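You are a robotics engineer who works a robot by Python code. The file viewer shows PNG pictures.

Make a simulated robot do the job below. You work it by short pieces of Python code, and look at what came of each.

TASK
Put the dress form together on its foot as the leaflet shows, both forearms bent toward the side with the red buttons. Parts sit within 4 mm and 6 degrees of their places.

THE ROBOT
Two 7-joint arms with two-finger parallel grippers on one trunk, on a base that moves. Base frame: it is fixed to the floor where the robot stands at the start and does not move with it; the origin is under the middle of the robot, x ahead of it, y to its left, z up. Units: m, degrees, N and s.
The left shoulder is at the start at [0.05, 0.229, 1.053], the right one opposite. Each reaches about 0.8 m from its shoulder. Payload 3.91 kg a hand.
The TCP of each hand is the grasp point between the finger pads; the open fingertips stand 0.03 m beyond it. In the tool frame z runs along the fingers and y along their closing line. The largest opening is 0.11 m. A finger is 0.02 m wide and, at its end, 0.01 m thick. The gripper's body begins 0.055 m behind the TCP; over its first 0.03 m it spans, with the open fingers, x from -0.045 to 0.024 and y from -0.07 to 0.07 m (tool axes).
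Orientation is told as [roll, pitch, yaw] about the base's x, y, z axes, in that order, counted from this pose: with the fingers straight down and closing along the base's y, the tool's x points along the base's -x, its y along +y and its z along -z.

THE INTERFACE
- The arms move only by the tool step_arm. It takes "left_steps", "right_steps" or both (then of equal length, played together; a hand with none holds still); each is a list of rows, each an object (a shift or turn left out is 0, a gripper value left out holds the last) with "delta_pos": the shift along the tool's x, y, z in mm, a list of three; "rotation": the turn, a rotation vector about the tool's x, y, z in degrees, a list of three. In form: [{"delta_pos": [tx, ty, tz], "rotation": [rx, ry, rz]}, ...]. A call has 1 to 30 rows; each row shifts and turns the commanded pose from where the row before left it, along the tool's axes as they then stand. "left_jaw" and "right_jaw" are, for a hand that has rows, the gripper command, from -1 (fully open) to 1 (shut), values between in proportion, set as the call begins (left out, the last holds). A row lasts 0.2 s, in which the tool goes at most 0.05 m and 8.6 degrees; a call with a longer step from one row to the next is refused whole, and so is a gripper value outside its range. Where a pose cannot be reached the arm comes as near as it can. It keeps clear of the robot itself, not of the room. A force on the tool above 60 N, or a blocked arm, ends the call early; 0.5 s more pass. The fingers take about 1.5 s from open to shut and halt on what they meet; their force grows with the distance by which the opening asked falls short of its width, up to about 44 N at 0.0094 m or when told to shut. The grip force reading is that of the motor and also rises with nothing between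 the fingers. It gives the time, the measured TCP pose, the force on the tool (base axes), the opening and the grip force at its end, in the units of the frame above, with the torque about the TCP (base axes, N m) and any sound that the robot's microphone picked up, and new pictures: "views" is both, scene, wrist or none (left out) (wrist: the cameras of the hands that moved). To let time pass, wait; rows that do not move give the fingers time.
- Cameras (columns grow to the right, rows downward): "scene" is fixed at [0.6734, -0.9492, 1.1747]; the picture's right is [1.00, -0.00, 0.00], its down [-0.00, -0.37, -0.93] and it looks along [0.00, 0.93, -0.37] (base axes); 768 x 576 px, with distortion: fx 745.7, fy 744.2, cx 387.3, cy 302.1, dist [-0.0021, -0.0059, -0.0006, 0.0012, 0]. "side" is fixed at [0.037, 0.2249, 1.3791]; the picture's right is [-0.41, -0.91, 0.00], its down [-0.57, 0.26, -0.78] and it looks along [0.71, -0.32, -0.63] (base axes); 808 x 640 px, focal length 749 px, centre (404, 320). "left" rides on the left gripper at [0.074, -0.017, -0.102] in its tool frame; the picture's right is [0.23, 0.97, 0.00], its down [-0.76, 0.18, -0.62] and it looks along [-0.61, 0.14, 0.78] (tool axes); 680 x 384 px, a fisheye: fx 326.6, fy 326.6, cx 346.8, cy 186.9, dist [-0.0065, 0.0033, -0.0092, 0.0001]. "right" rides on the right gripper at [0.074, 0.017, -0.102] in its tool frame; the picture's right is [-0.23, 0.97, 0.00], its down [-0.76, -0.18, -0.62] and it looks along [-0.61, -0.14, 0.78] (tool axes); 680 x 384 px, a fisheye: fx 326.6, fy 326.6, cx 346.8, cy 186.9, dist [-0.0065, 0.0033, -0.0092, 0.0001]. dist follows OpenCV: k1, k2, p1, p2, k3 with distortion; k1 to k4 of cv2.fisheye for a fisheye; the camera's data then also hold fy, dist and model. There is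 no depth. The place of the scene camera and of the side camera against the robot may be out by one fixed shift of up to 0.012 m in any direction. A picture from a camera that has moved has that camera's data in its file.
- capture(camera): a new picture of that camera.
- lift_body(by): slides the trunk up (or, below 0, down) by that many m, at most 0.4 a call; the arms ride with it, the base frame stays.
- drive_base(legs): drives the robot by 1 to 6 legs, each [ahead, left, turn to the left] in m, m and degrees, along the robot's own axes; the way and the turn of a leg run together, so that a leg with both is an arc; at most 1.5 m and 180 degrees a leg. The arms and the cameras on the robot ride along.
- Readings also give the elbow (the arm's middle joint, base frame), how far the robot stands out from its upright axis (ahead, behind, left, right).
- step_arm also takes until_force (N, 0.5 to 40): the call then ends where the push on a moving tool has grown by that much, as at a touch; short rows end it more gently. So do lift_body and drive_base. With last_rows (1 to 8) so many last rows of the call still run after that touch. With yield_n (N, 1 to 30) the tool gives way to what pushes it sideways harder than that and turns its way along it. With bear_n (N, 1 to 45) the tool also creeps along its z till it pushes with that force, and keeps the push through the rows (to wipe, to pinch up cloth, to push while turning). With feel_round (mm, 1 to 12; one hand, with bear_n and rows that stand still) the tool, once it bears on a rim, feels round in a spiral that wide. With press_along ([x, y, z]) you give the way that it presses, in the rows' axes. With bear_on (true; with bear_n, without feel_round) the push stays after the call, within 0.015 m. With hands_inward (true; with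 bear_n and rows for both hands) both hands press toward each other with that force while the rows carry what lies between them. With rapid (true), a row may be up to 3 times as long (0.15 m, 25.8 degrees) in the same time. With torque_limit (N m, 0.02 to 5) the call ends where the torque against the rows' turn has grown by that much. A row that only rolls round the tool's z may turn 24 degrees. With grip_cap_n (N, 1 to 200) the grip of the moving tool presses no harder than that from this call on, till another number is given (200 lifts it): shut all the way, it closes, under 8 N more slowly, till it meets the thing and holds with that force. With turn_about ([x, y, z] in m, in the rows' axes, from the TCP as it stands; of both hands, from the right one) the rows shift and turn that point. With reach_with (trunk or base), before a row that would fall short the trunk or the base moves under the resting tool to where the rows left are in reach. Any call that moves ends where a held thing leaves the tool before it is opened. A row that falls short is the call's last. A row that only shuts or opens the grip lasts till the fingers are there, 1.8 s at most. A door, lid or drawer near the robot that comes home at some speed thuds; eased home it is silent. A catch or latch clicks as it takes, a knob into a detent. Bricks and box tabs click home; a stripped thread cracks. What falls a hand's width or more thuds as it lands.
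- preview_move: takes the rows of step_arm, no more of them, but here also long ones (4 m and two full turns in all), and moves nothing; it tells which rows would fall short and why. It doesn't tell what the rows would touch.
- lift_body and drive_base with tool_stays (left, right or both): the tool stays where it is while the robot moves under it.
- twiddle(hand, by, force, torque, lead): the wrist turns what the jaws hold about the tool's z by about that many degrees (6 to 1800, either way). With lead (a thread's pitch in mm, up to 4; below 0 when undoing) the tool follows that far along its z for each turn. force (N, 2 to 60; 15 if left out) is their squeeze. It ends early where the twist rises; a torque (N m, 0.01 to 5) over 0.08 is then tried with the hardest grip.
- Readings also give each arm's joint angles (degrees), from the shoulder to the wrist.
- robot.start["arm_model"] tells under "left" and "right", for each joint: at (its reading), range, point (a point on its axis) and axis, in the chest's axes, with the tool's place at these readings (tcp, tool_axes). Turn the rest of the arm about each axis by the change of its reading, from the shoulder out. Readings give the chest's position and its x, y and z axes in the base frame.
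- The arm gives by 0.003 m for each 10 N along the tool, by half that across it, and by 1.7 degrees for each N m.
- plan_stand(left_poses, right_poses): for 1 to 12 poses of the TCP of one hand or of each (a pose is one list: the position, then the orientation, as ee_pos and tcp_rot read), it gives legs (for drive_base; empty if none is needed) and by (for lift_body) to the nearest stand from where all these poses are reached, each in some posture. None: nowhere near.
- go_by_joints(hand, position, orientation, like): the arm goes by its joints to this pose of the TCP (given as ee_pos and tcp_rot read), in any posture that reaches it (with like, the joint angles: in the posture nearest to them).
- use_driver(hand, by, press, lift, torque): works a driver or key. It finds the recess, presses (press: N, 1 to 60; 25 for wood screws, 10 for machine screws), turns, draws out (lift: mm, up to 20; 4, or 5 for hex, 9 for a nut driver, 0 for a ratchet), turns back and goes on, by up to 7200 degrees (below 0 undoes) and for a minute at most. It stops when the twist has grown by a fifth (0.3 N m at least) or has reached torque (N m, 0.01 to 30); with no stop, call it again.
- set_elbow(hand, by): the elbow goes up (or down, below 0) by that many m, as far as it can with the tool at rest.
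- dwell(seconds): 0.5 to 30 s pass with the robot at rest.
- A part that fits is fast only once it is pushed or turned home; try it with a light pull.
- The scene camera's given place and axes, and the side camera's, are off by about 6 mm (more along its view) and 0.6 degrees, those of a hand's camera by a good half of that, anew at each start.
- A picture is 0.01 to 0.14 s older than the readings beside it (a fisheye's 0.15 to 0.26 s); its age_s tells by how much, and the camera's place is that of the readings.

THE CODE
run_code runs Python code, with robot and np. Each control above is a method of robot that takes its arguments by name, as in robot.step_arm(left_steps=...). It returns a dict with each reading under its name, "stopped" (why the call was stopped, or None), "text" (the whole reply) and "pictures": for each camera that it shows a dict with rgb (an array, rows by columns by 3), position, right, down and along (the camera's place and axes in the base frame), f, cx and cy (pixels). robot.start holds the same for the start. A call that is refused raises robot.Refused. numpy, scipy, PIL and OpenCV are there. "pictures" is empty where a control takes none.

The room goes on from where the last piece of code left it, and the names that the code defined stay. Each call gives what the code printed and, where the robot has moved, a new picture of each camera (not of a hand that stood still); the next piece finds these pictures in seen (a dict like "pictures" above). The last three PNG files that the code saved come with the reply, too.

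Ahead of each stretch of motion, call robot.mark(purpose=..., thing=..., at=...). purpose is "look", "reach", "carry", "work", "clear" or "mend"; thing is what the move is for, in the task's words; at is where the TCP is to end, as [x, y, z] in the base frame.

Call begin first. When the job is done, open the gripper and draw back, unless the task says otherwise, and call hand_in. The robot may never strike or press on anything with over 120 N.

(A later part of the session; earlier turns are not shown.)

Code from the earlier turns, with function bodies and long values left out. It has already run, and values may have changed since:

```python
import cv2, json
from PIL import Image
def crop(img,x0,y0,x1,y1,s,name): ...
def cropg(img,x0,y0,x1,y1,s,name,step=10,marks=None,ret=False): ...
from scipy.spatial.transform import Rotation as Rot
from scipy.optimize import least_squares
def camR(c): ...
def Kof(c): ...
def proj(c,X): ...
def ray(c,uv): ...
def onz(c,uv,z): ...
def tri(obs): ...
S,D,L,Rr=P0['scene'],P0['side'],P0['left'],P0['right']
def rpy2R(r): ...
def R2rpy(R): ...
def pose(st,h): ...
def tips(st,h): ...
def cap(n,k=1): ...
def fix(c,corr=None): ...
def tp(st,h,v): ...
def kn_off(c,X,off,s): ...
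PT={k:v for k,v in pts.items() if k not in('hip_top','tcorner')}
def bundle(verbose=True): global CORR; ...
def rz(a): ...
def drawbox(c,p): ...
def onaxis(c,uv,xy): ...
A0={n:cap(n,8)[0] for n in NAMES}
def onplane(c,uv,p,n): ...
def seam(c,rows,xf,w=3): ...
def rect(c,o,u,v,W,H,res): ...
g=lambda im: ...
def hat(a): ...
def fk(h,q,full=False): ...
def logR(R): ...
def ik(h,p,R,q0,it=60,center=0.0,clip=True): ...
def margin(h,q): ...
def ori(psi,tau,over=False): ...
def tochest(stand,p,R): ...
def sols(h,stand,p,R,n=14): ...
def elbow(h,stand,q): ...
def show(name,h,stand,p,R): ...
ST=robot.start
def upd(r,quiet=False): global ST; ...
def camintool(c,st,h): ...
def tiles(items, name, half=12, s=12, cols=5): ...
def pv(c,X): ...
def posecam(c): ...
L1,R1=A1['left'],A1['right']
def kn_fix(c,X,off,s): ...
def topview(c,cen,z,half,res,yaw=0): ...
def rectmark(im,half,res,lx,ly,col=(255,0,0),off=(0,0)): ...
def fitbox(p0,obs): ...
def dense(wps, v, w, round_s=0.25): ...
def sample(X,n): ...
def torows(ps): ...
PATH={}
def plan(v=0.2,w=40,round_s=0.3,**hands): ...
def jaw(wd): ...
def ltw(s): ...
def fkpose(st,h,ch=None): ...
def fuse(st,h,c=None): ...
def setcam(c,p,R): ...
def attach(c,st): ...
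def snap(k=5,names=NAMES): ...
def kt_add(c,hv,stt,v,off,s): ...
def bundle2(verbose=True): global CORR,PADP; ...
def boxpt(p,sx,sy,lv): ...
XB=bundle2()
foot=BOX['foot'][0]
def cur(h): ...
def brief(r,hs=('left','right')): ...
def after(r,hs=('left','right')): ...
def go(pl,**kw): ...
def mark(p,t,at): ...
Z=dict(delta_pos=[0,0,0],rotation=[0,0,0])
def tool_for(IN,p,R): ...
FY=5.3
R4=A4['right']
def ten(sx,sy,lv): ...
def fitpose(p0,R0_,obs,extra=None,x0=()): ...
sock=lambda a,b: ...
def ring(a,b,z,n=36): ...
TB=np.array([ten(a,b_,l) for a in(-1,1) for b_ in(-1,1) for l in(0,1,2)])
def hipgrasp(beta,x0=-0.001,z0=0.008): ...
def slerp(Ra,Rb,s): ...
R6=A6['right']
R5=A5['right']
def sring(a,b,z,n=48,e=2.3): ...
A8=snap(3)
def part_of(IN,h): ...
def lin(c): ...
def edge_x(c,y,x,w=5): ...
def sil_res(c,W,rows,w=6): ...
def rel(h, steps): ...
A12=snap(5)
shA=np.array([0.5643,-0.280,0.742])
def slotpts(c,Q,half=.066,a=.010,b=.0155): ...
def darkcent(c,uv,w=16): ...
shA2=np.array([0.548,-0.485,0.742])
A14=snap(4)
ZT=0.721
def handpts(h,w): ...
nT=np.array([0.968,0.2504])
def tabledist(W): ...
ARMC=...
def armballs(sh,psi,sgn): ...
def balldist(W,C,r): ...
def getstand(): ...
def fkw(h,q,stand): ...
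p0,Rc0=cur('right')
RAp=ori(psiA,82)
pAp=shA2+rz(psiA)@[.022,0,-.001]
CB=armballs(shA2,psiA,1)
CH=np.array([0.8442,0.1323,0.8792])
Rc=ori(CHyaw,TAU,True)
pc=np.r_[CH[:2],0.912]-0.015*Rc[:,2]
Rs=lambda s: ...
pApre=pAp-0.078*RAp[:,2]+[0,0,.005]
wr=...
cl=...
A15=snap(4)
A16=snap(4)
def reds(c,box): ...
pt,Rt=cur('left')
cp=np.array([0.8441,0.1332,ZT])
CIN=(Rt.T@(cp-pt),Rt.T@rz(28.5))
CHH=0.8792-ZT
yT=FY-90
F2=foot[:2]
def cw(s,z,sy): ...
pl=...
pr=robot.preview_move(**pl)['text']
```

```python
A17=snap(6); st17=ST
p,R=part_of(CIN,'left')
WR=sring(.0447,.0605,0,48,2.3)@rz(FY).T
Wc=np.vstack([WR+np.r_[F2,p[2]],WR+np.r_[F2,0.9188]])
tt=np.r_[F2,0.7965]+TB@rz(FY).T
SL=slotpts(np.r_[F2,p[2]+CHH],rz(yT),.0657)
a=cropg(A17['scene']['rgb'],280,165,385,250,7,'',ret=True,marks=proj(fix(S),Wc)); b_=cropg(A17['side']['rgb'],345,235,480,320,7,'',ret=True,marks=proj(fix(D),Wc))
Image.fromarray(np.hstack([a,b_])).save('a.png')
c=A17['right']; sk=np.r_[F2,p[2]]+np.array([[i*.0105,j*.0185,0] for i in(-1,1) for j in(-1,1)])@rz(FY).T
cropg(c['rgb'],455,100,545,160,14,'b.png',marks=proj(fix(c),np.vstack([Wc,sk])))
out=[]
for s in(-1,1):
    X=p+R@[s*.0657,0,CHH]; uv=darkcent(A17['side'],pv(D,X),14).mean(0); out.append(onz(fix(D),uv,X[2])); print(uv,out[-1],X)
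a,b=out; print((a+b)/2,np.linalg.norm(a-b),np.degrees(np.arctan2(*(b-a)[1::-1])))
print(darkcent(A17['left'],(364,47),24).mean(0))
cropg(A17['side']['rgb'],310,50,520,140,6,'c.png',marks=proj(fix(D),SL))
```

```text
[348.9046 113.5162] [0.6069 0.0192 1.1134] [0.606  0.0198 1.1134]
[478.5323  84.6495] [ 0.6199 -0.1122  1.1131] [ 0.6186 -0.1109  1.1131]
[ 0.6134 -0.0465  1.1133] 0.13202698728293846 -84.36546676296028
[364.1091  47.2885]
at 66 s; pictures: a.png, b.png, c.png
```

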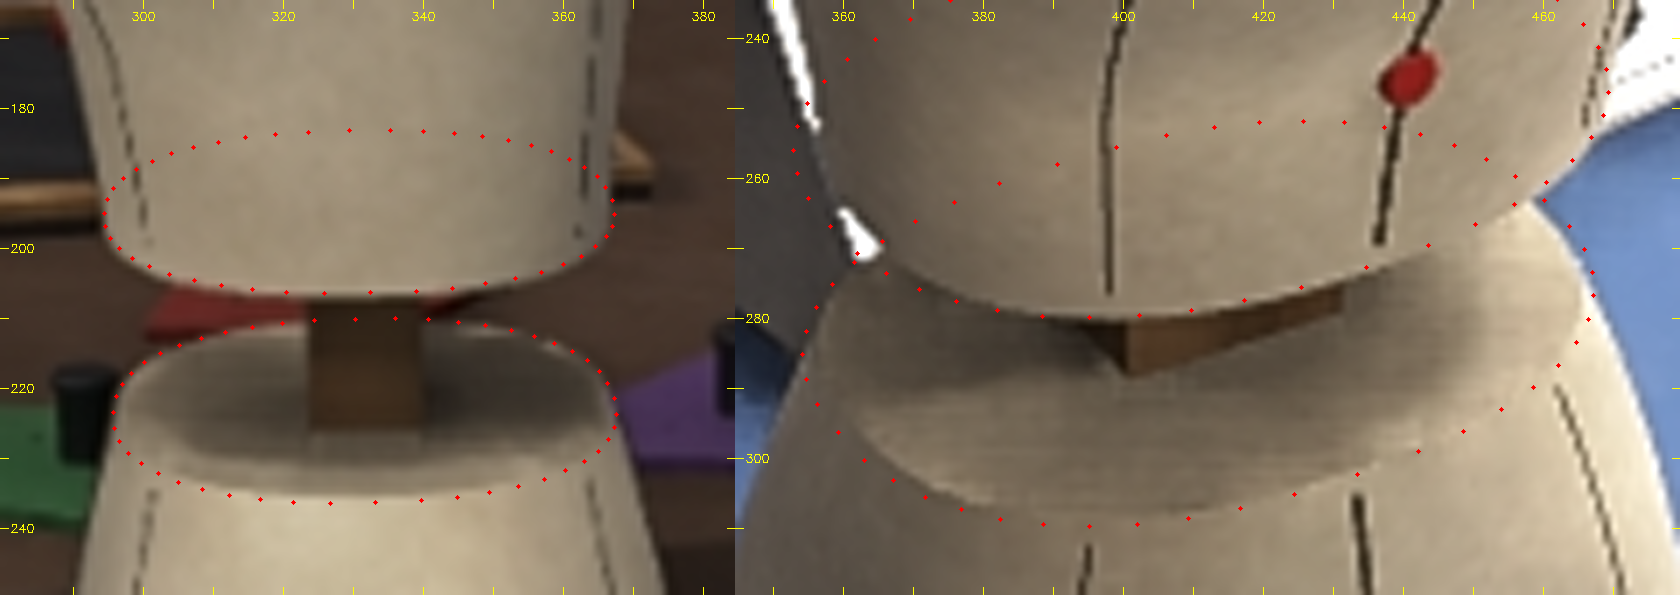

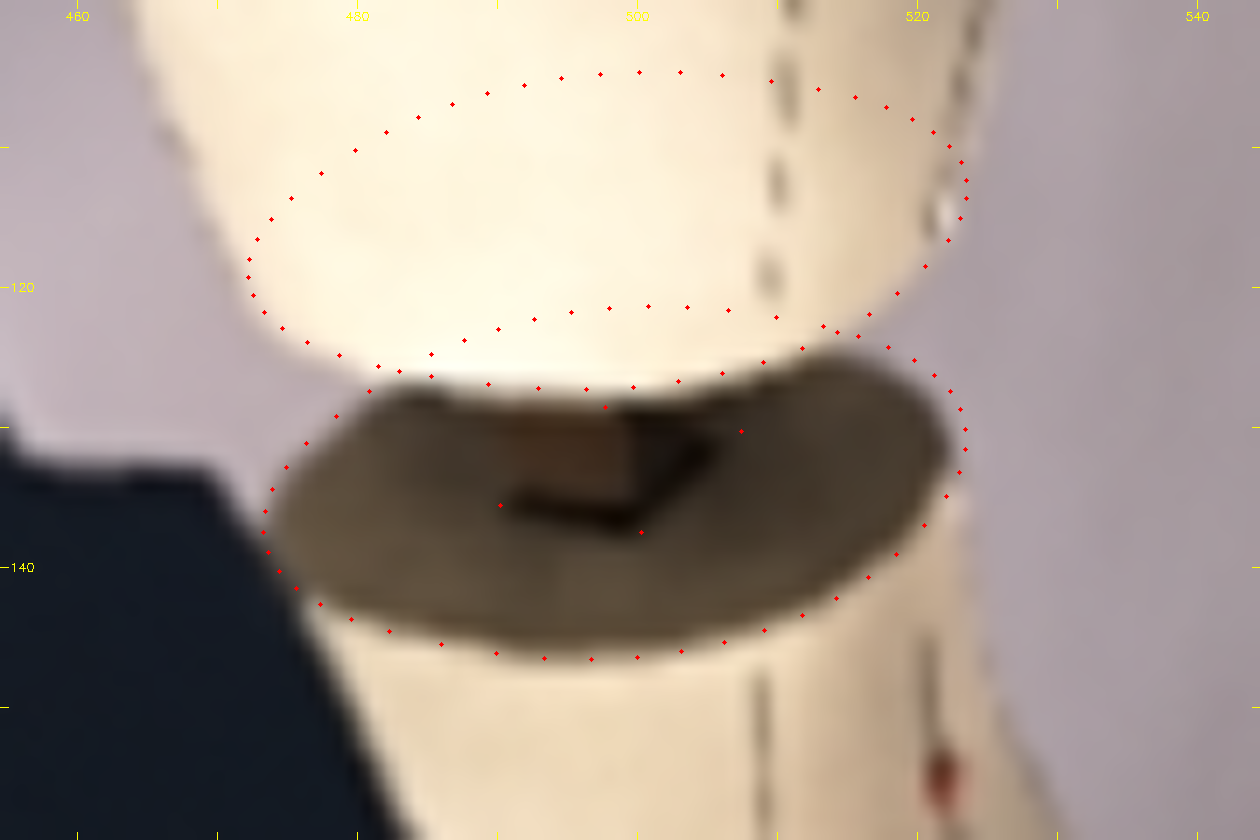

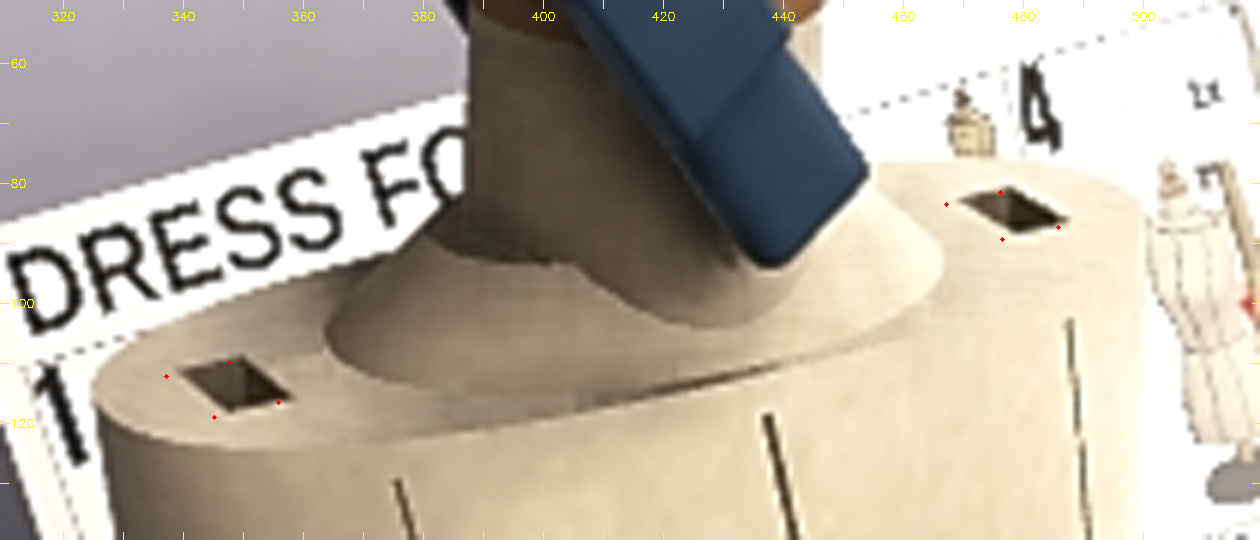

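```python
r=go(rel('left',[([0,0.0017,-0.0005],2),([0,0,-0.009],4),([0,0,-0.031],7)]),until_force=8)
p,R=part_of(CIN,'left'); print(p,Rot.from_matrix(R).as_euler('xyz',degrees=True))
```

```text
t 69.7 stopped stopped in row 13 (left hand): the force on the tool changed by as much as was asked; the commanded pose now lies on the row's line, as far along as the tool got chest [0.1918, -0.1337, 1.0529]
  left [ 0.6111 -0.035   1.1252] [-0.3 36.8 95.3] F [0.9, -0.2, -2.5] T [0.05, -0.24, 0.03] w 0.0514 43.6 q [97.8, 20.7, -58.0, 85.6, -66.8, 92.0, -24.7]
  > stopped in row 13 (left hand): the force on the tool changed by as much as was asked; the commanded pose now lies on the row's line, as far along as the tool got
[ 0.6128 -0.0434  0.9209] [  0.3844   0.0534 -84.7894]
at 70 s; pictures: scene, left, side
```

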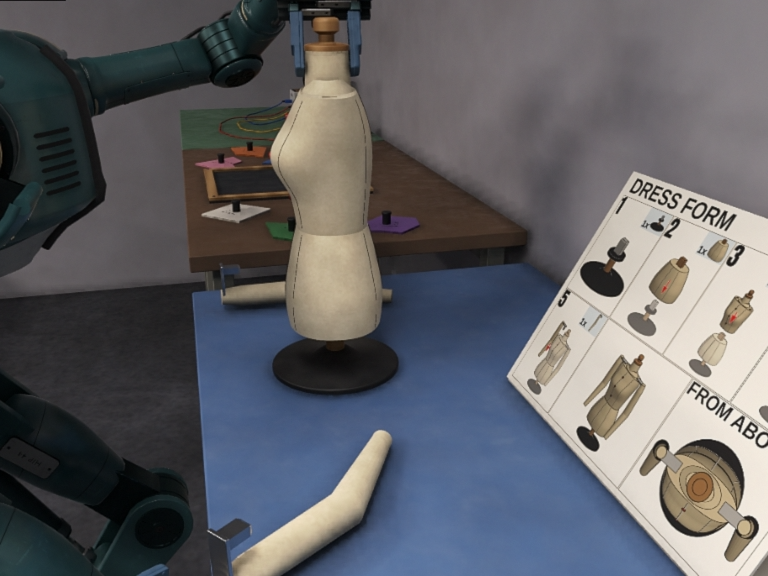

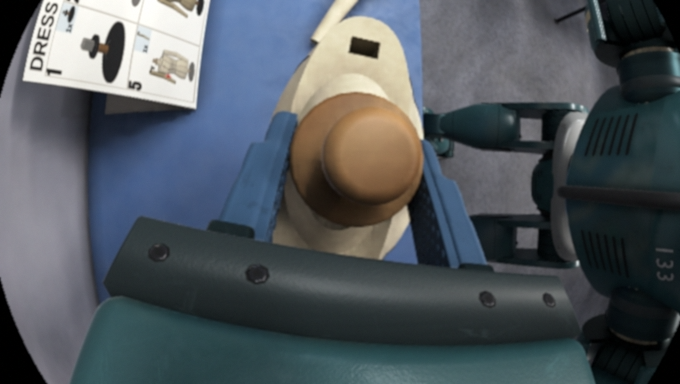

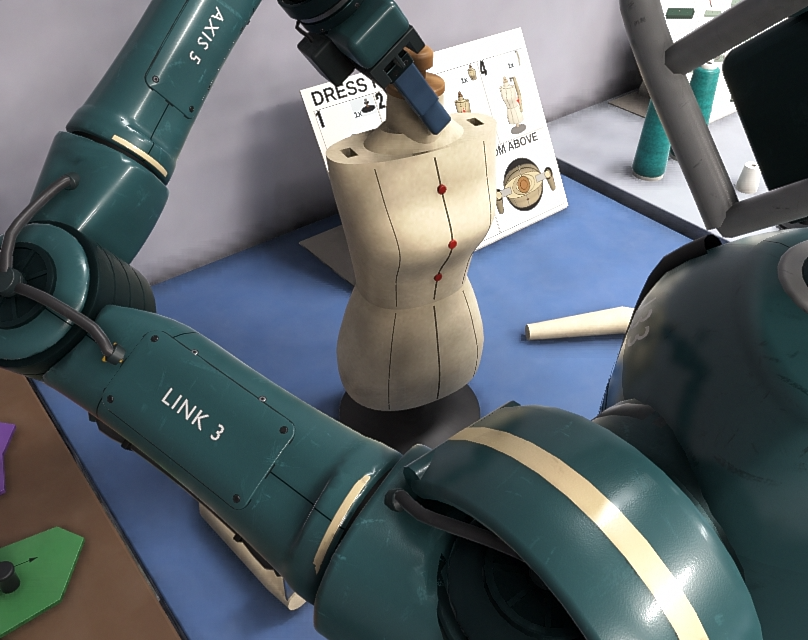

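```python
mark('clear','chest of the dress form',cur('left')[0])
r=go(dict(left_steps=[Z]),left_jaw=jaw(0.08))
A18=snap(6); st18=ST; L18,R18=A18['left'],A18['right']
p,R=part_of(CIN,'left'); uvs={}
for s in(-1,1):
    X=p+R@[s*.0657,0,CHH-.0015]; uvs[s]=darkcent(A18['side'],pv(D,X),14).mean(0); print(uvs[s],onz(fix(D),uvs[s],X[2]),X)
uv=darkcent(L18,pv(L18,X),24).mean(0); print(uv,onz(fix(L18),uv,X[2]),tri([(fix(L18),uv),(fix(D),uvs[1])]))
stand=getstand()
shB=XB['B_sh']; psiB=15.9
for z in(1.053,1.15):
    s_=stand[:2]+(z,stand[3])
    show('B pick','left',s_,shB+rz(psiB)@[.022,0,0],ori(psiB,80))
    show('B place','left',s_,(.602,.067,1.09),ori(95.4,10,True))
cropg(R18['rgb'],300,40,410,200,7,'a.png')
cropg(A18['scene']['rgb'],190,420,410,576,6,'b.png')
cropg(R18['rgb'],440,90,560,160,10,'c.png')
```

```text
t 70.5 stopped None chest [0.1916, -0.1337, 1.053]
  left [ 0.6108 -0.0348  1.1254] [-0.  36.8 95.4] F [-1.1, 0.1, 0.1] T [-0.01, -0.01, 0.01] w 0.0798 0.1 q [97.8, 20.6, -58.0, 85.5, -66.6, 92.1, -24.6]
  > left_mean force: [-0.01, 0.27, -0.91]
  > right_mean force: [0.04, -0.1, 0.12]
[348.1189 152.0601] [0.6079 0.0211 1.0779] [0.6054 0.0219 1.0779]
[474.3217 121.335 ] [ 0.6199 -0.1105  1.0779] [ 0.6171 -0.109   1.0779]
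[361.7437  47.6872] [ 0.6183 -0.1091  1.0779] (array([ 0.6183, -0.109 ,  1.0787]), array([ 0.1929, -0.2819, -0.5131,  0.2042]))
B pick left (0.1916, -0.1337, 1.053, np.float64(14.726939218613541))
     [  9.  61. -82. 131. -66. -79. 107.] m 13 elb [0.14 0.36 0.89]
     [-48.  -2.  -1. 131.  -9.  -3.   6.] m 13 elb [-0.02  0.03  0.83]
     [-18.  55. -51. 131. 109.  64. -79.] m 13 elb [0.07 0.33 0.87]
     [ -48.   -8.    2.  131. -122.    6.  117.] m 13 elb [-0.01  0.    0.83]
B place left (0.1916, -0.1337, 1.053, np.float64(14.726939218613541))
     [ 137.   16. -115.   83.  -52.   96.  137.] m 19 elb [0.37 0.22 1.27]
     [ 133.   18. -109.   83.  124. -100.  -41.] m 15 elb [0.38 0.23 1.25]
B pick left (0.1916, -0.1337, 1.15, np.float64(14.726939218613541))
     [  8.  52. -85. 110. 108.  77. -60.] m 34 elb [0.15 0.33 0.95]
     [-24.  41. -43. 110.  93.  52. -65.] m 34 elb [0.05 0.26 0.92]
     [-15.  47. -55. 110. -82. -61. 116.] m 34 elb [0.08 0.3  0.93]
     [ -37.   22.  -20.  110. -105.  -30.  118.] m 29 elb [-0.    0.17  0.91]
B place left (0.1916, -0.1337, 1.15, np.float64(14.726939218613541))
     [ 126.   20. -114.   94.  -62.   88.  145.] m 27 elb [0.4  0.25 1.32]
     [ 120.   22. -106.   94.  112.  -94.  -32.] m 21 elb [0.41 0.26 1.29]
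at 71 s; pictures: scene, left, side, a.png, b.png, c.png
```

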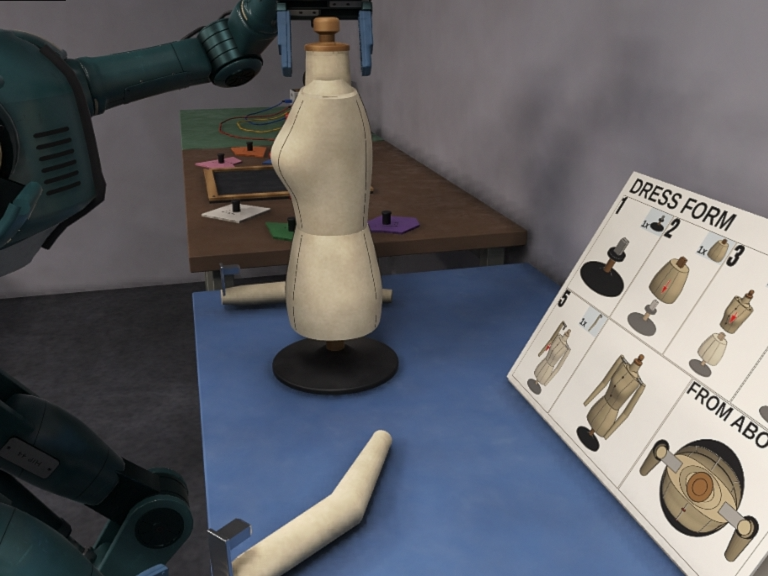

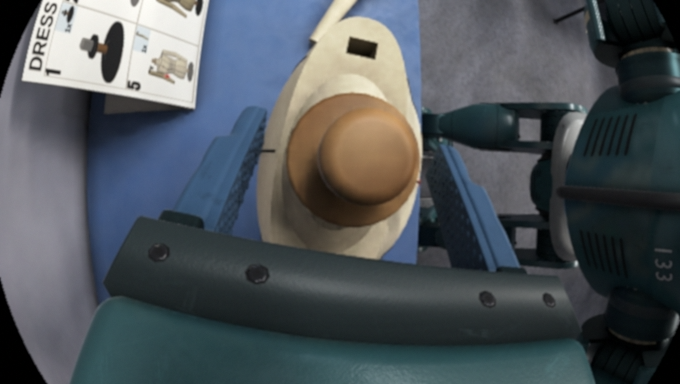

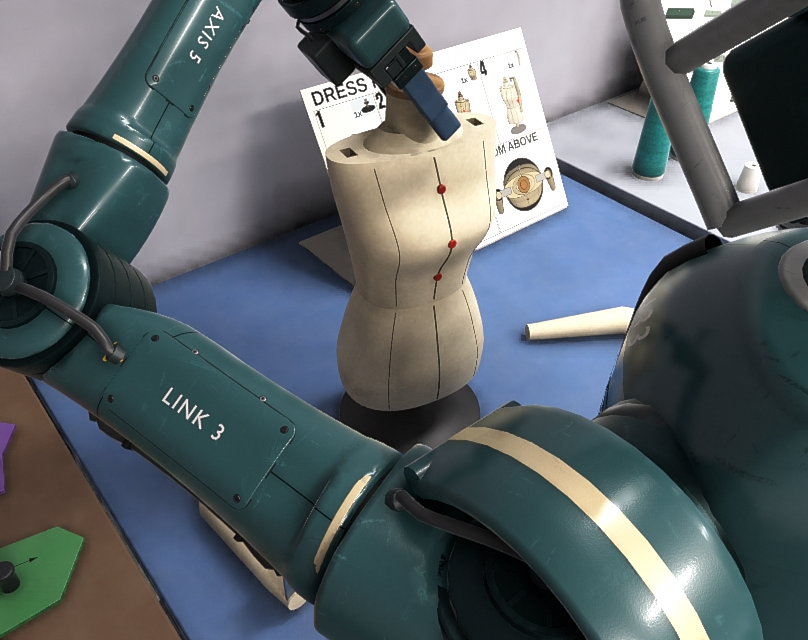

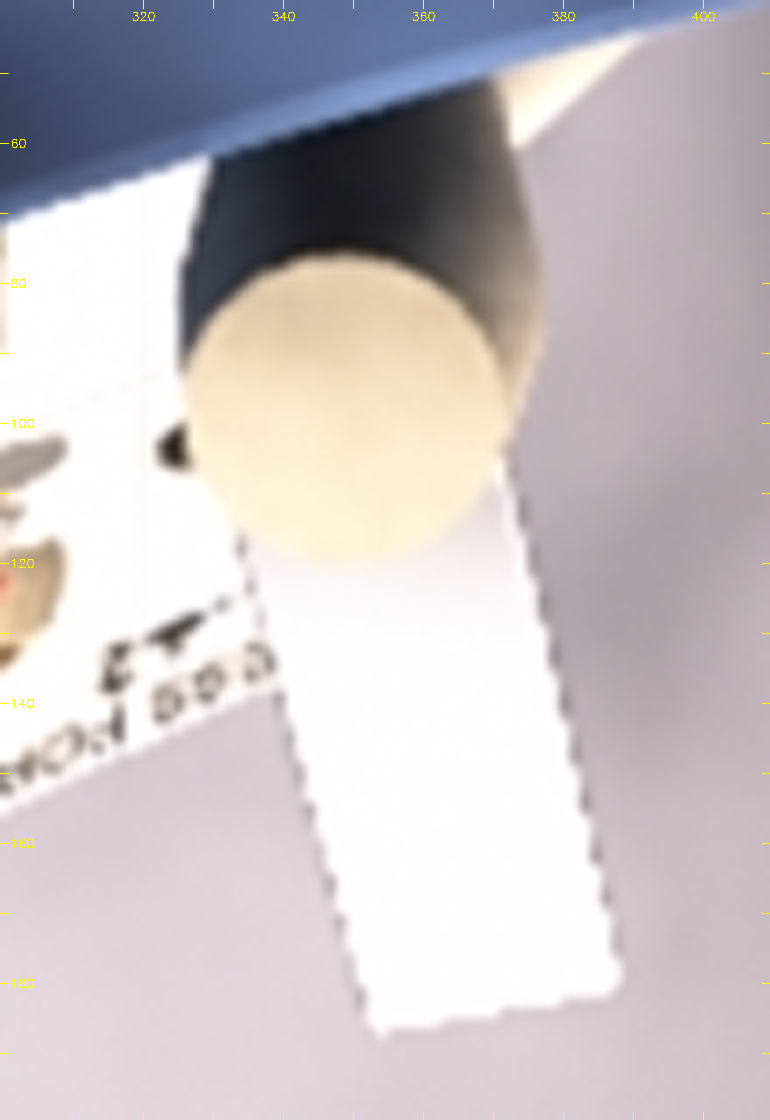

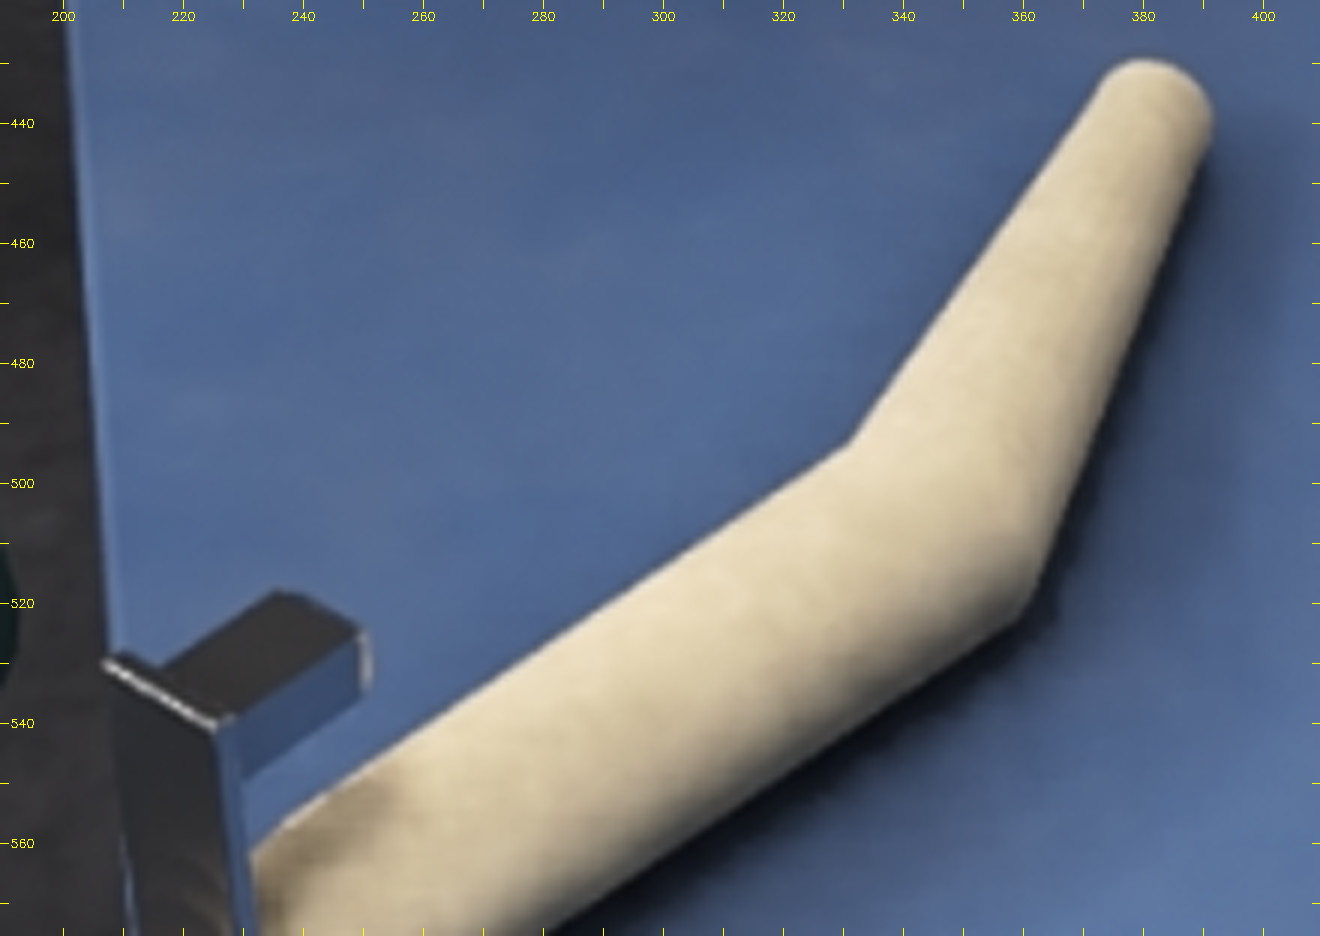

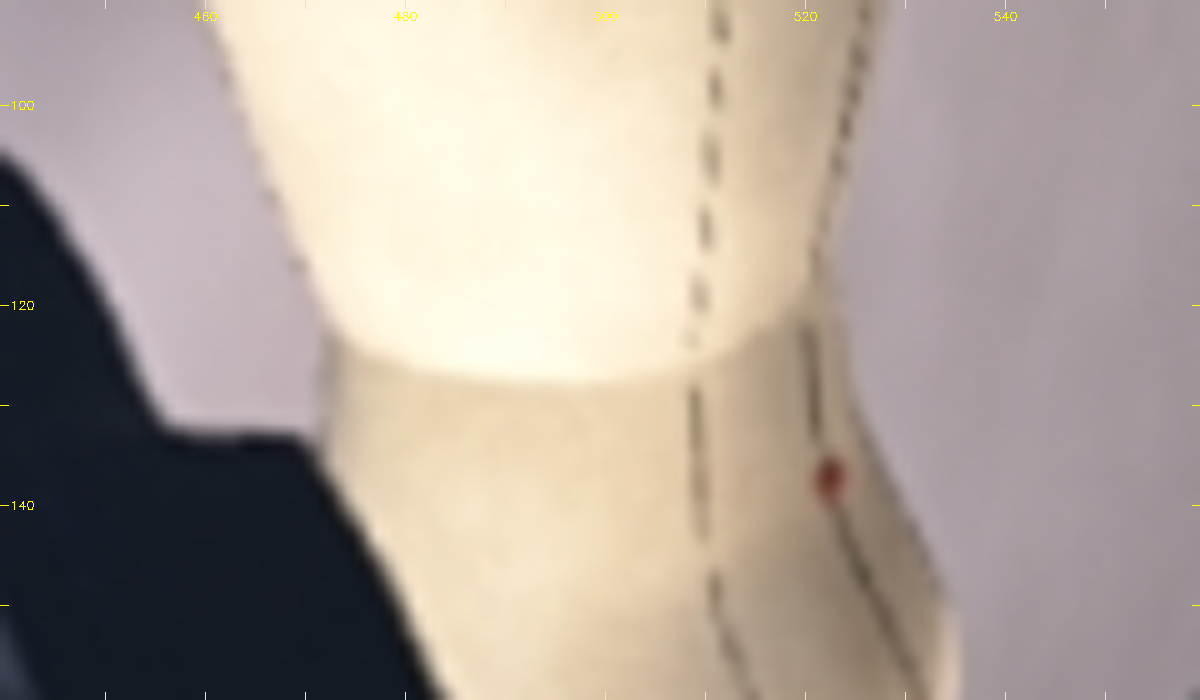

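```python
SLOT={'A':np.array([0.6183,-0.109,1.0787]),'B':onz(fix(D),uvs[-1],1.0787)}; print(SLOT)
# shape s: t0,tp,wp,Lm,wy,tm,Lp(chamfer start), elbow d,m, tip d,m,f
def apt(s,k,sg=1):
    if k[0]=='sh': return np.zeros(3)
    if k[0]=='pl': return np.array([s[0]+k[2]*s[1],k[1]*s[2],s[3]])
    if k[0]=='pg': return np.array([s[6],k[1]*s[4],s[3]-k[2]*s[5]])
    if k[0]=='el': return np.array([s[7],0,s[8]])
    if k[0]=='tip': return np.array([s[9],sg*s[11],s[10]])
AO={'A0':(1,[.5396,-.305,.742],15,[(S,('pl',1,.5),(247.3,409.7),.5),(S,('pl',-1,.5),(249,419.7),.5),(S,('pg',1,0),(274,410.7),.5),(S,('pg',-1,0),(275,418.7),.5),(S,('pg',-1,1),(275.5,427.3),.6),
   (D,('pg',1,0),(610,338),.7),(D,('pg',-1,0),(618.5,333),.7)]+[(c,('sh',),uv,.7) for c,uv in PT['A_sh']]+[(c,('pl',1,.3),uv,.6) for c,uv in PT['A_hook1'][1:]]+[(c,('pl',-1,.3),uv,.6) for c,uv in PT['A_hook2'][1:]]+[(c,('tip',),uv,1) for c,uv in PT['A_tip']]),
 'A1':(1,shA,-18.4,[(D,('sh',),(598.3,370.5),.5),(R4,('sh',),(157.3,35.7),.7),(D,('pl',1,0),(595.3,338.3),.5),(D,('pl',-1,0),(613.3,336.8),.5),(S,('pl',1,.5),(280,398.7),.5),(S,('pl',-1,.5),(271.3,408),.5),(R4,('pl',-1,.5),(128.8,49.5),.7),
   (S,('pg',1,0),(302.3,405.3),.6),(S,('pg',-1,0),(296,413),.6),(S,('pg',-1,1),(296,421.5),.6),(D,('pg',1,0),(591.3,326.5),.7),(D,('pg',-1,0),(603.3,325.7),.7),(S,('tip',),(542,473),1),(R6,('tip',),(416.5,121),2)]),
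 'A2':(1,shA2,50,[(R18,('sh',),(348.8,97.6),.6),(R18,('pl',1,0),(388.8,181),.8),(R18,('pl',-1,0),(352.7,187.3),.8),(S,('pl',1,0),(206.3,530.3),.5),(S,('pl',-1,0),(225.3,541),.5),(S,('pl',-1,1),(228.8,539),.5),(S,('pl',1,1),(210,528),.5),
   (S,('pg',-1,0),(249.5,525),.5),(S,('pg',1,0),(235.5,518),.5),(S,('pg',-1,1),(249.8,536.5),.6),(S,('tip',),(381.7,438.5),1),(D,('tip',),(528,332),1.5)]),
 'B0':(-1,shB,16,[(c,('sh',),uv,.6) for c,uv in PT['B_sh']]+[(c,('pl',1,.3),uv,.5) for c,uv in PT['B_hook1']]+[(c,('pl',-1,.3),uv,.5) for c,uv in PT['B_hook2']]+[(c,('tip',),uv,1.2) for c,uv in PT['B_tip']]+[(D,('pg',1,0),(269.7,549.7),.8),(D,('pg',-1,0),(283.5,542),.8)])}
def fA(p):
    s=p[:12]; r=[[(s[7]-.146)/.001,(s[8]+.004)/.001,(s[10]+.008)/.002,(s[11]-.053)/.004]]
    for i,(k,(sg,p0_,ps,ob)) in enumerate(AO.items()):
        q=p[12+6*i:18+6*i]; R=Rot.from_euler('xyz',q[3:],degrees=True).as_matrix()
        for c,kk,uv,sd in ob: r.append((proj(fix(c),q[:3]+R@apt(s,kk,sg))[0]-uv)/sd)
    return np.concatenate(r)
p0_=np.r_[.0015,.003,.0103,.053,.0072,.009,.023,.146,-.004,.266,-.008,.053,np.concatenate([np.r_[v[1],0,0,v[2]] for v in AO.values()])]
res=least_squares(fA,p0_,x_scale='jac',loss='soft_l1'); sd=np.sqrt(np.diag(np.linalg.inv(res.jac.T@res.jac)))
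AS=res.x[:12]; print((AS*1000).round(1),(sd[:12]*1000).round(1))
AP={}
for i,k in enumerate(AO):
    q=res.x[12+6*i:18+6*i]; AP[k]=(q[:3],Rot.from_euler('xyz',q[3:],degrees=True).as_matrix()); print(k,q,sd[12+6*i:18+6*i])
print(np.abs(res.fun).max(),res.fun.std())
ims=[]
for c,k in((A18['scene'],'A2'),(A14['right'],'A2'),(A0['side'],'B0'),(A0['left'],'B0'),(A0['right'],'B0')):
    p,R=AP[k]; yw=np.degrees(np.arctan2(R[1,0],R[0,0]))
    im=topview(c,p+0.1*R[:,0],0.7395,0.12,0.0003,yw)[:,250:550].copy(); cv2.line(im,(150,0),(150,800),(255,0,0),1); ims.append(im)
Image.fromarray(np.hstack(ims)).save('b.png')
```

```text
{'A': array([ 0.6183, -0.109 ,  1.0787]), 'B': array([0.6064, 0.0216, 1.0787])}
[ -5.    3.6  10.5  52.9   7.8  10.4  22.4 146.   -4.  267.2  22.2  48.1] [0.8 0.5 0.2 0.3 0.3 0.5 0.7 1.  1.  1.  3.7 2.8]
A0 [ 0.5399 -0.3049  0.7414 -1.0583  6.6915 14.4703] [0.0005 0.0005 0.0004 0.6356 0.8041 0.6301]
A1 [  0.5644  -0.2804   0.7415  -1.1974   5.9295 -17.8662] [0.0006 0.0007 0.0005 0.8424 0.9066 0.8055]
A2 [ 0.547  -0.4864  0.7416 -0.9653  6.9592 51.8375] [0.0004 0.0004 0.0003 0.4345 0.7855 0.6201]
B0 [ 0.4207  0.1562  0.7416  1.164   6.8856 16.3812] [0.0005 0.0005 0.0005 0.6272 0.8172 0.6339]
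15.089321846296007 1.4662160995913984
at 71 s; pictures: b.png
```

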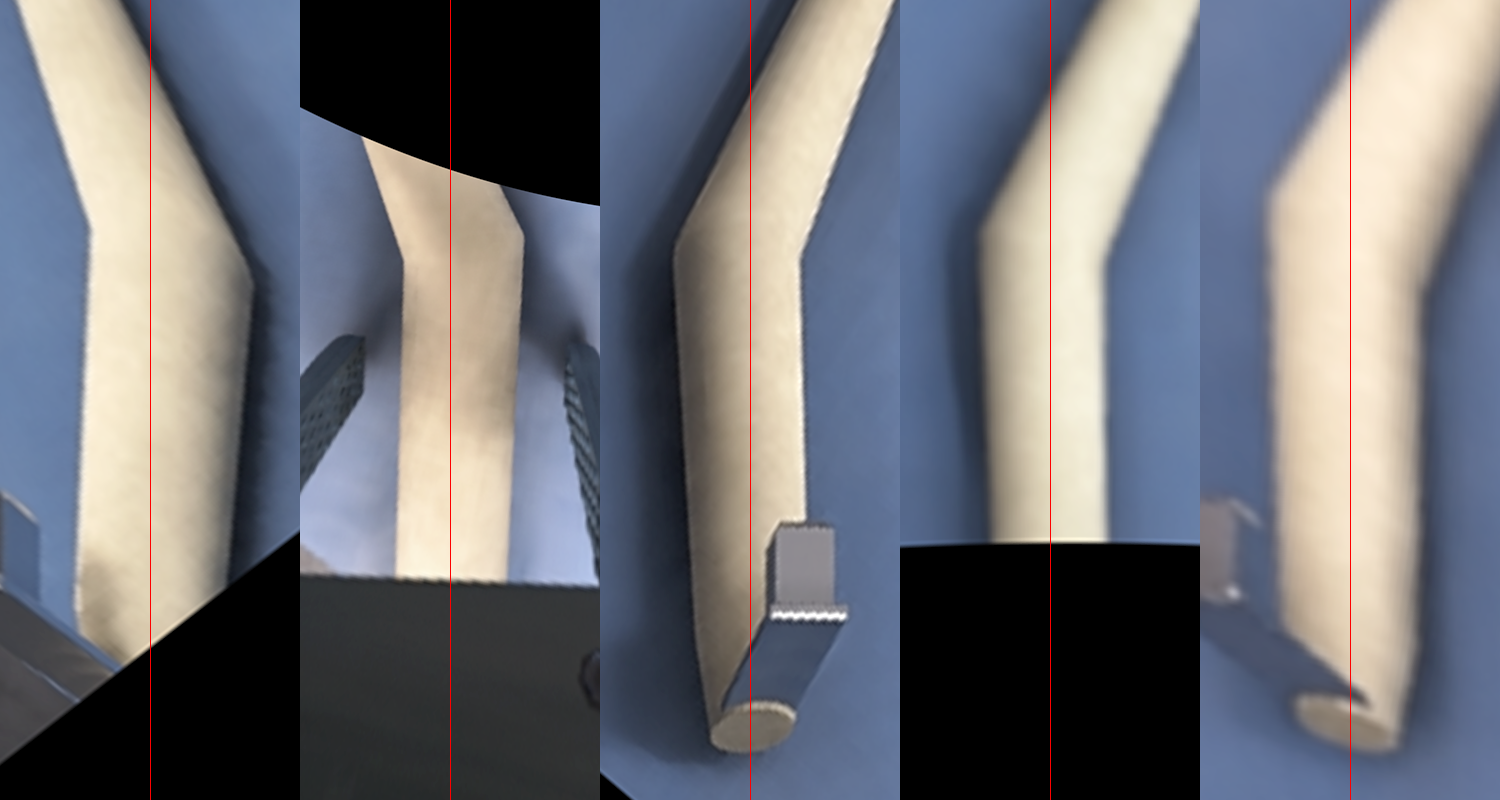

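```python
def apt(s,k,sg=1):
    if k[0]=='sh': return np.zeros(3)
    if k[0]=='pl': return np.array([s[0]+k[2]*s[1],k[1]*s[2],s[3]])
    if k[0]=='pb': return np.array([s[0]+.5*s[1],k[1]*s[2],s[8]])
    if k[0]=='pg': return np.array([s[6],k[1]*s[4],s[3]-s[7]-k[2]*s[5]])
    if k[0]=='tip': return np.array([s[9],sg*s[11],s[10]])
if not any(o[1][0]=='pb' for o in AO['A0'][3]):
    AO['A0'][3].append((S,('pb',-1),(252.3,461),.5)); AO['A1'][3].append((S,('pb',-1),(274.3,448.7),.5))
LN={'A2':[(S,(-1,0),(231,537.4)),(S,(-1,1),(230.5,549.5)),(S,(1,0),(216.5,530.7))],'A0':[(S,(1,0),(251,413.2)),(S,(-1,0),(252,421)),(S,(-1,1),(253,429.8))]}
def fA(p,rep=False):
    s=p[:12]; r=[[(s[10]+.008)/.003,(s[11]-.053)/.006,(s[0]-.001)/.0007]]
    for i,(k,(sg,p0_,ps,ob)) in enumerate(AO.items()):
        q=p[12+6*i:18+6*i]; R=Rot.from_euler('xyz',q[3:],degrees=True).as_matrix()
        for c,kk,uv,sd in ob:
            e=(proj(fix(c),q[:3]+R@apt(s,kk,sg))[0]-uv)/sd; r.append(e)
            if rep and np.abs(e).max()>2.2: print(k,c['name'],kk,(e*sd).round(1))
        for c,kk,uv in LN.get(k,[]):
            X=apt(s,('pg',)+kk); a,b=proj(fix(c),[q[:3]+R@X,q[:3]+R@(X-[.02,0,0])]); t=(b-a)/np.linalg.norm(b-a); e=np.array(uv)-a; r.append([(t[0]*e[1]-t[1]*e[0])/.4])
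    return np.concatenate(r)
p0_=np.r_[.001,.003,.0103,.053,.0072,.009,.026,.003,.007,.266,-.008,.053,np.concatenate([np.r_[v[1],0,0,v[2]] for v in AO.values()])]
res=least_squares(fA,p0_,x_scale='jac',loss='soft_l1'); sd=np.sqrt(np.diag(np.linalg.inv(res.jac.T@res.jac))); fA(res.x,True)
AS=res.x[:12]; print((AS*1000).round(1),(sd[:12]*1000).round(1))
for i,k in enumerate(AO):
    q=res.x[12+6*i:18+6*i]; AP[k]=(q[:3],Rot.from_euler('xyz',q[3:],degrees=True).as_matrix()); print(k,q,sd[12+6*i:18+6*i])
def hookpts(s=None):
    s=AS if s is None else s
    P_=[apt(s,('pl',a,b)) for a in(-1,1) for b in(0,1)]+[apt(s,('pg',a,b)) for a in(-1,1) for b in(0,1)]
    P_+=[apt(s,('pg',a,b))*[0,1,1]+[s[0]+s[1],0,0] for a in(-1,1) for b in(0,1)]+[np.zeros(3)]
    return np.array(P_)
it=[]
for c,k in((A18['scene'],'A2'),(A0['scene'],'A0'),(A12['scene'],'A1'),(R1,'A0'),(A0['right'],'A0'),(R5,'A1'),(A8['right'],'A1'),(A0['side'],'B0')):
    p,R=AP[k]; uv=proj(fix(c),p+hookpts()@R.T); it.append((c,k,uv[:12].mean(0),uv))
tiles(it,'a.png',half=24,s=8,cols=4)
```

```text
[  0.9   3.3  10.5  53.2   7.7  10.2  27.9   3.3   5.9 268.2  -6.4  46.9] [0.4 0.5 0.2 0.4 0.2 0.4 0.5 0.3 0.6 0.9 2.  2.7]
A0 [ 0.5397 -0.3048  0.7415 -0.9345  0.5479 14.8177] [0.0004 0.0005 0.0004 0.59   0.4201 0.5956]
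A1 [  0.5646  -0.2807   0.7413  -1.4418  -0.6653 -17.8518] [0.0005 0.0007 0.0005 0.7875 0.6367 0.7476]
A2 [ 0.5469 -0.4865  0.7415 -0.8539  0.8061 52.1635] [0.0004 0.0004 0.0003 0.4251 0.4559 0.5836]
B0 [ 0.4207  0.1562  0.7414  1.1184  0.7123 16.0055] [0.0004 0.0005 0.0005 0.6203 0.4698 0.606 ]
at 71 s; pictures: a.png
```

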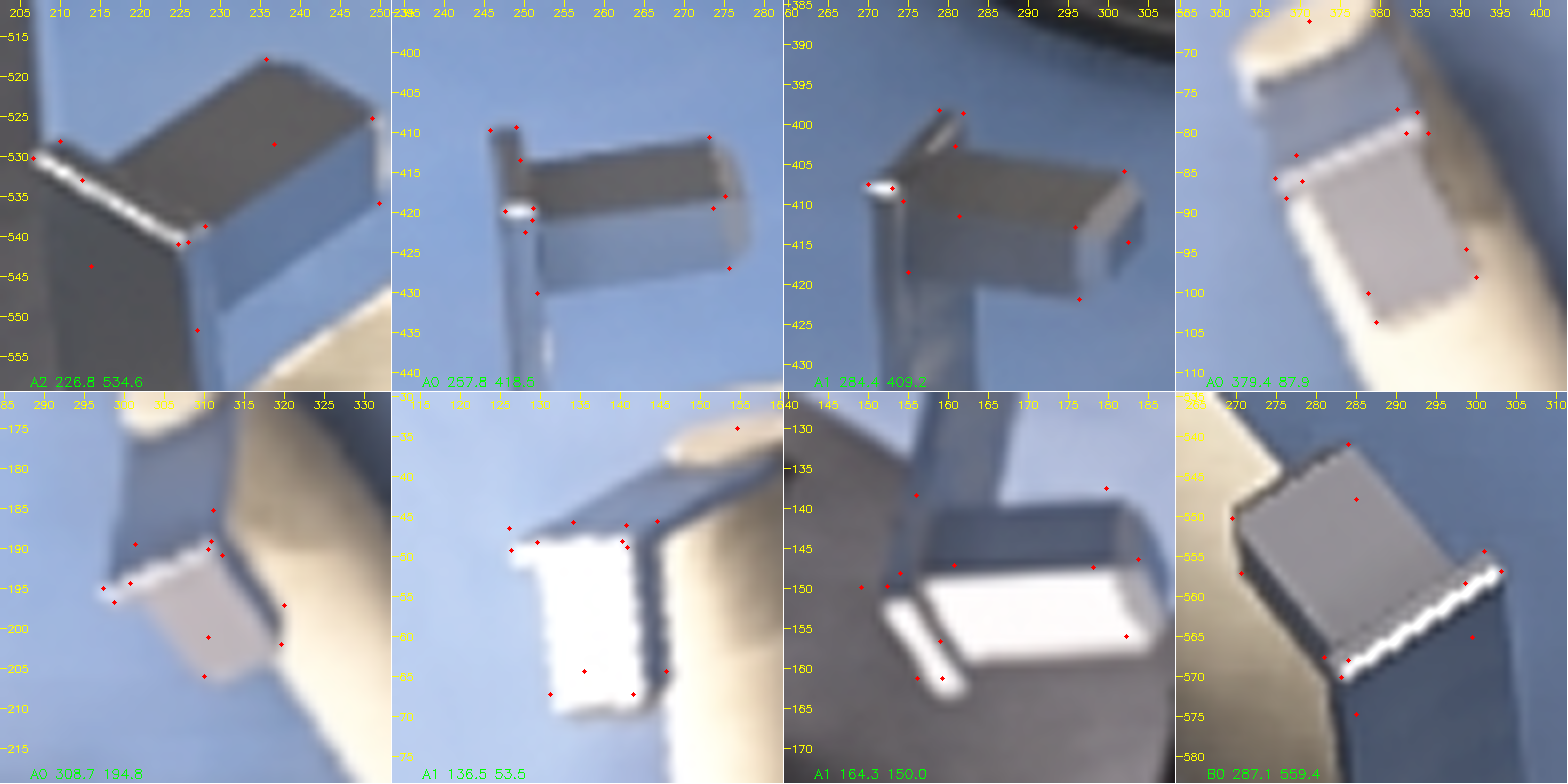

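```python
ALPHA=11
def armgrasp(sh,psi):
    return np.r_[(sh+rz(psi)@[.018,0,0])[:2],0.7455],ori(psi,90-ALPHA)
gA=armgrasp(AP['A2'][0],49.9); gB=armgrasp(AP['B0'][0],17.7)
for h,gg in(('right',gA),('left',gB)): print(gg[0],tabledist(gg[0]+handpts(h,.05)@gg[1].T).min())
def browndist(W):
    e=np.array([-0.2504,0.968]); u=np.maximum(0.401-W[:,:2]@nT,0); v=np.maximum(0.165-W[:,:2]@e,0); w=np.maximum(np.maximum(W[:,2]-0.785,0.74-W[:,2]),0); return np.sqrt(u*u+v*v+w*w)
print('brown corner',onz(fix(S),(189.5,256.5),0.779),onz(fix(S),(189.5,256.5),0.779)[:2]@[-0.2504,0.968])
FORM=np.array([np.r_[F2+rz(FY)[:2,1]*y,z,r_] for y,z,r_ in[(.025,.83,.063),(-.025,.83,.063),(.02,.88,.056),(-.02,.88,.056),(.015,.93,.048),(-.015,.93,.048),(.02,.98,.062),(-.02,.98,.062),(.03,1.03,.052),(-.03,1.03,.052),(.055,1.06,.028),(-.055,1.06,.028),(0,1.1,.03),(0,1.14,.022)]])
stand=getstand(); q0=np.array(ST['left_joint angles']); p0,Rc0=cur('left')
pa=p0-0.085*Rc0[:,2]; qa,_=ik('left',*tochest(stand,pa,Rc0),q0)
pBpre=gB[0]-0.02*gB[1][:,2]+[0,0,0.075]
qb,e=ik('left',*tochest(stand,pBpre,gB[1]),[9,61,-82,131,114,79,-73]); print(qa,qb,e)
CBB=armballs(AP['B0'][0],17.7,-1)
def clear(h,p,R,w=.07):
    W=p+handpts(h,w)@R.T; return np.array([tabledist(W).min(),browndist(W).min(),balldist(W,CBB,ARMC[:,3]),balldist(W,FORM[:,:3],FORM[:,3])]).round(3)
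for s in np.linspace(0,1,9):
    q=qa+(qb-qa)*s; p,R=fkw('left',q,stand); print(round(s,2),p,R[:,2],R[:,0],clear('left',p,R),elbow('left',stand,q))
```

```text
[ 0.5585 -0.4727  0.7455] 0.008518142999188072
[0.4378 0.1616 0.7455] 0.008518142999188072
brown corner [0.3519 0.2446 0.779 ] 0.14866430577141343
[104.9702  22.1466 -54.4681  75.3299 -61.6394 101.8464 -28.4373] [  8.0632  67.1749 -81.0817 144.     117.0092  86.1098 -83.7087] 0.035159229534224484
0.0 [0.606  0.0159 1.1934] [ 0.0563 -0.597  -0.8003] [ 0.0751 -0.7967  0.5996] [0.442 0.483 0.417 0.038] [0.4269 0.2702 1.14  ]
0.12 [0.5501 0.0112 1.1288] [-0.3704 -0.706  -0.6036] [ 0.0347 -0.6599  0.7506] [0.37  0.412 0.355 0.004] [0.4209 0.2973 1.0778]
0.25 [0.4913 0.021  1.099 ] [-0.6831 -0.7002 -0.2075] [ 0.1701 -0.4289  0.8872] [0.336 0.344 0.298 0.009] [0.3998 0.3192 1.0194]
0.38 [0.4519 0.0465 1.0949] [-0.7606 -0.576   0.2997] [ 0.463  -0.1576  0.8722] [0.262 0.241 0.227 0.019] [0.3658 0.3363 0.9692]
0.5 [0.4445 0.0844 1.0943] [-0.5458 -0.3553  0.7588] [0.79   0.0837 0.6074] [0.17  0.164 0.129 0.047] [0.3221 0.3491 0.9305]
0.62 [0.4641 0.1267 1.0707] [-0.0902 -0.0873  0.9921] [0.967  0.2305 0.1082] [0.116 0.114 0.044 0.073] [0.2726 0.3585 0.9057]
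0.75 [0.4871 0.1621 1.0067] [0.4452 0.1595 0.8811] [ 0.8452  0.2502 -0.4724] [0.06  0.094 0.009 0.095] [0.2216 0.3653 0.8956]
0.88 [0.4811 0.1797 0.9069] [0.8428 0.3165 0.4353] [ 0.4054  0.1588 -0.9002] [ 0.037  0.073 -0.006  0.12 ] [0.1737 0.3706 0.8997]
1.0 [0.4211 0.1727 0.7996] [ 0.9218  0.3379 -0.1899] [-0.2082  0.0184 -0.9779] [0.051 0.037 0.008 0.152] [0.1328 0.3752 0.9164]
at 71 s; pictures: none, as the robot has not moved
```

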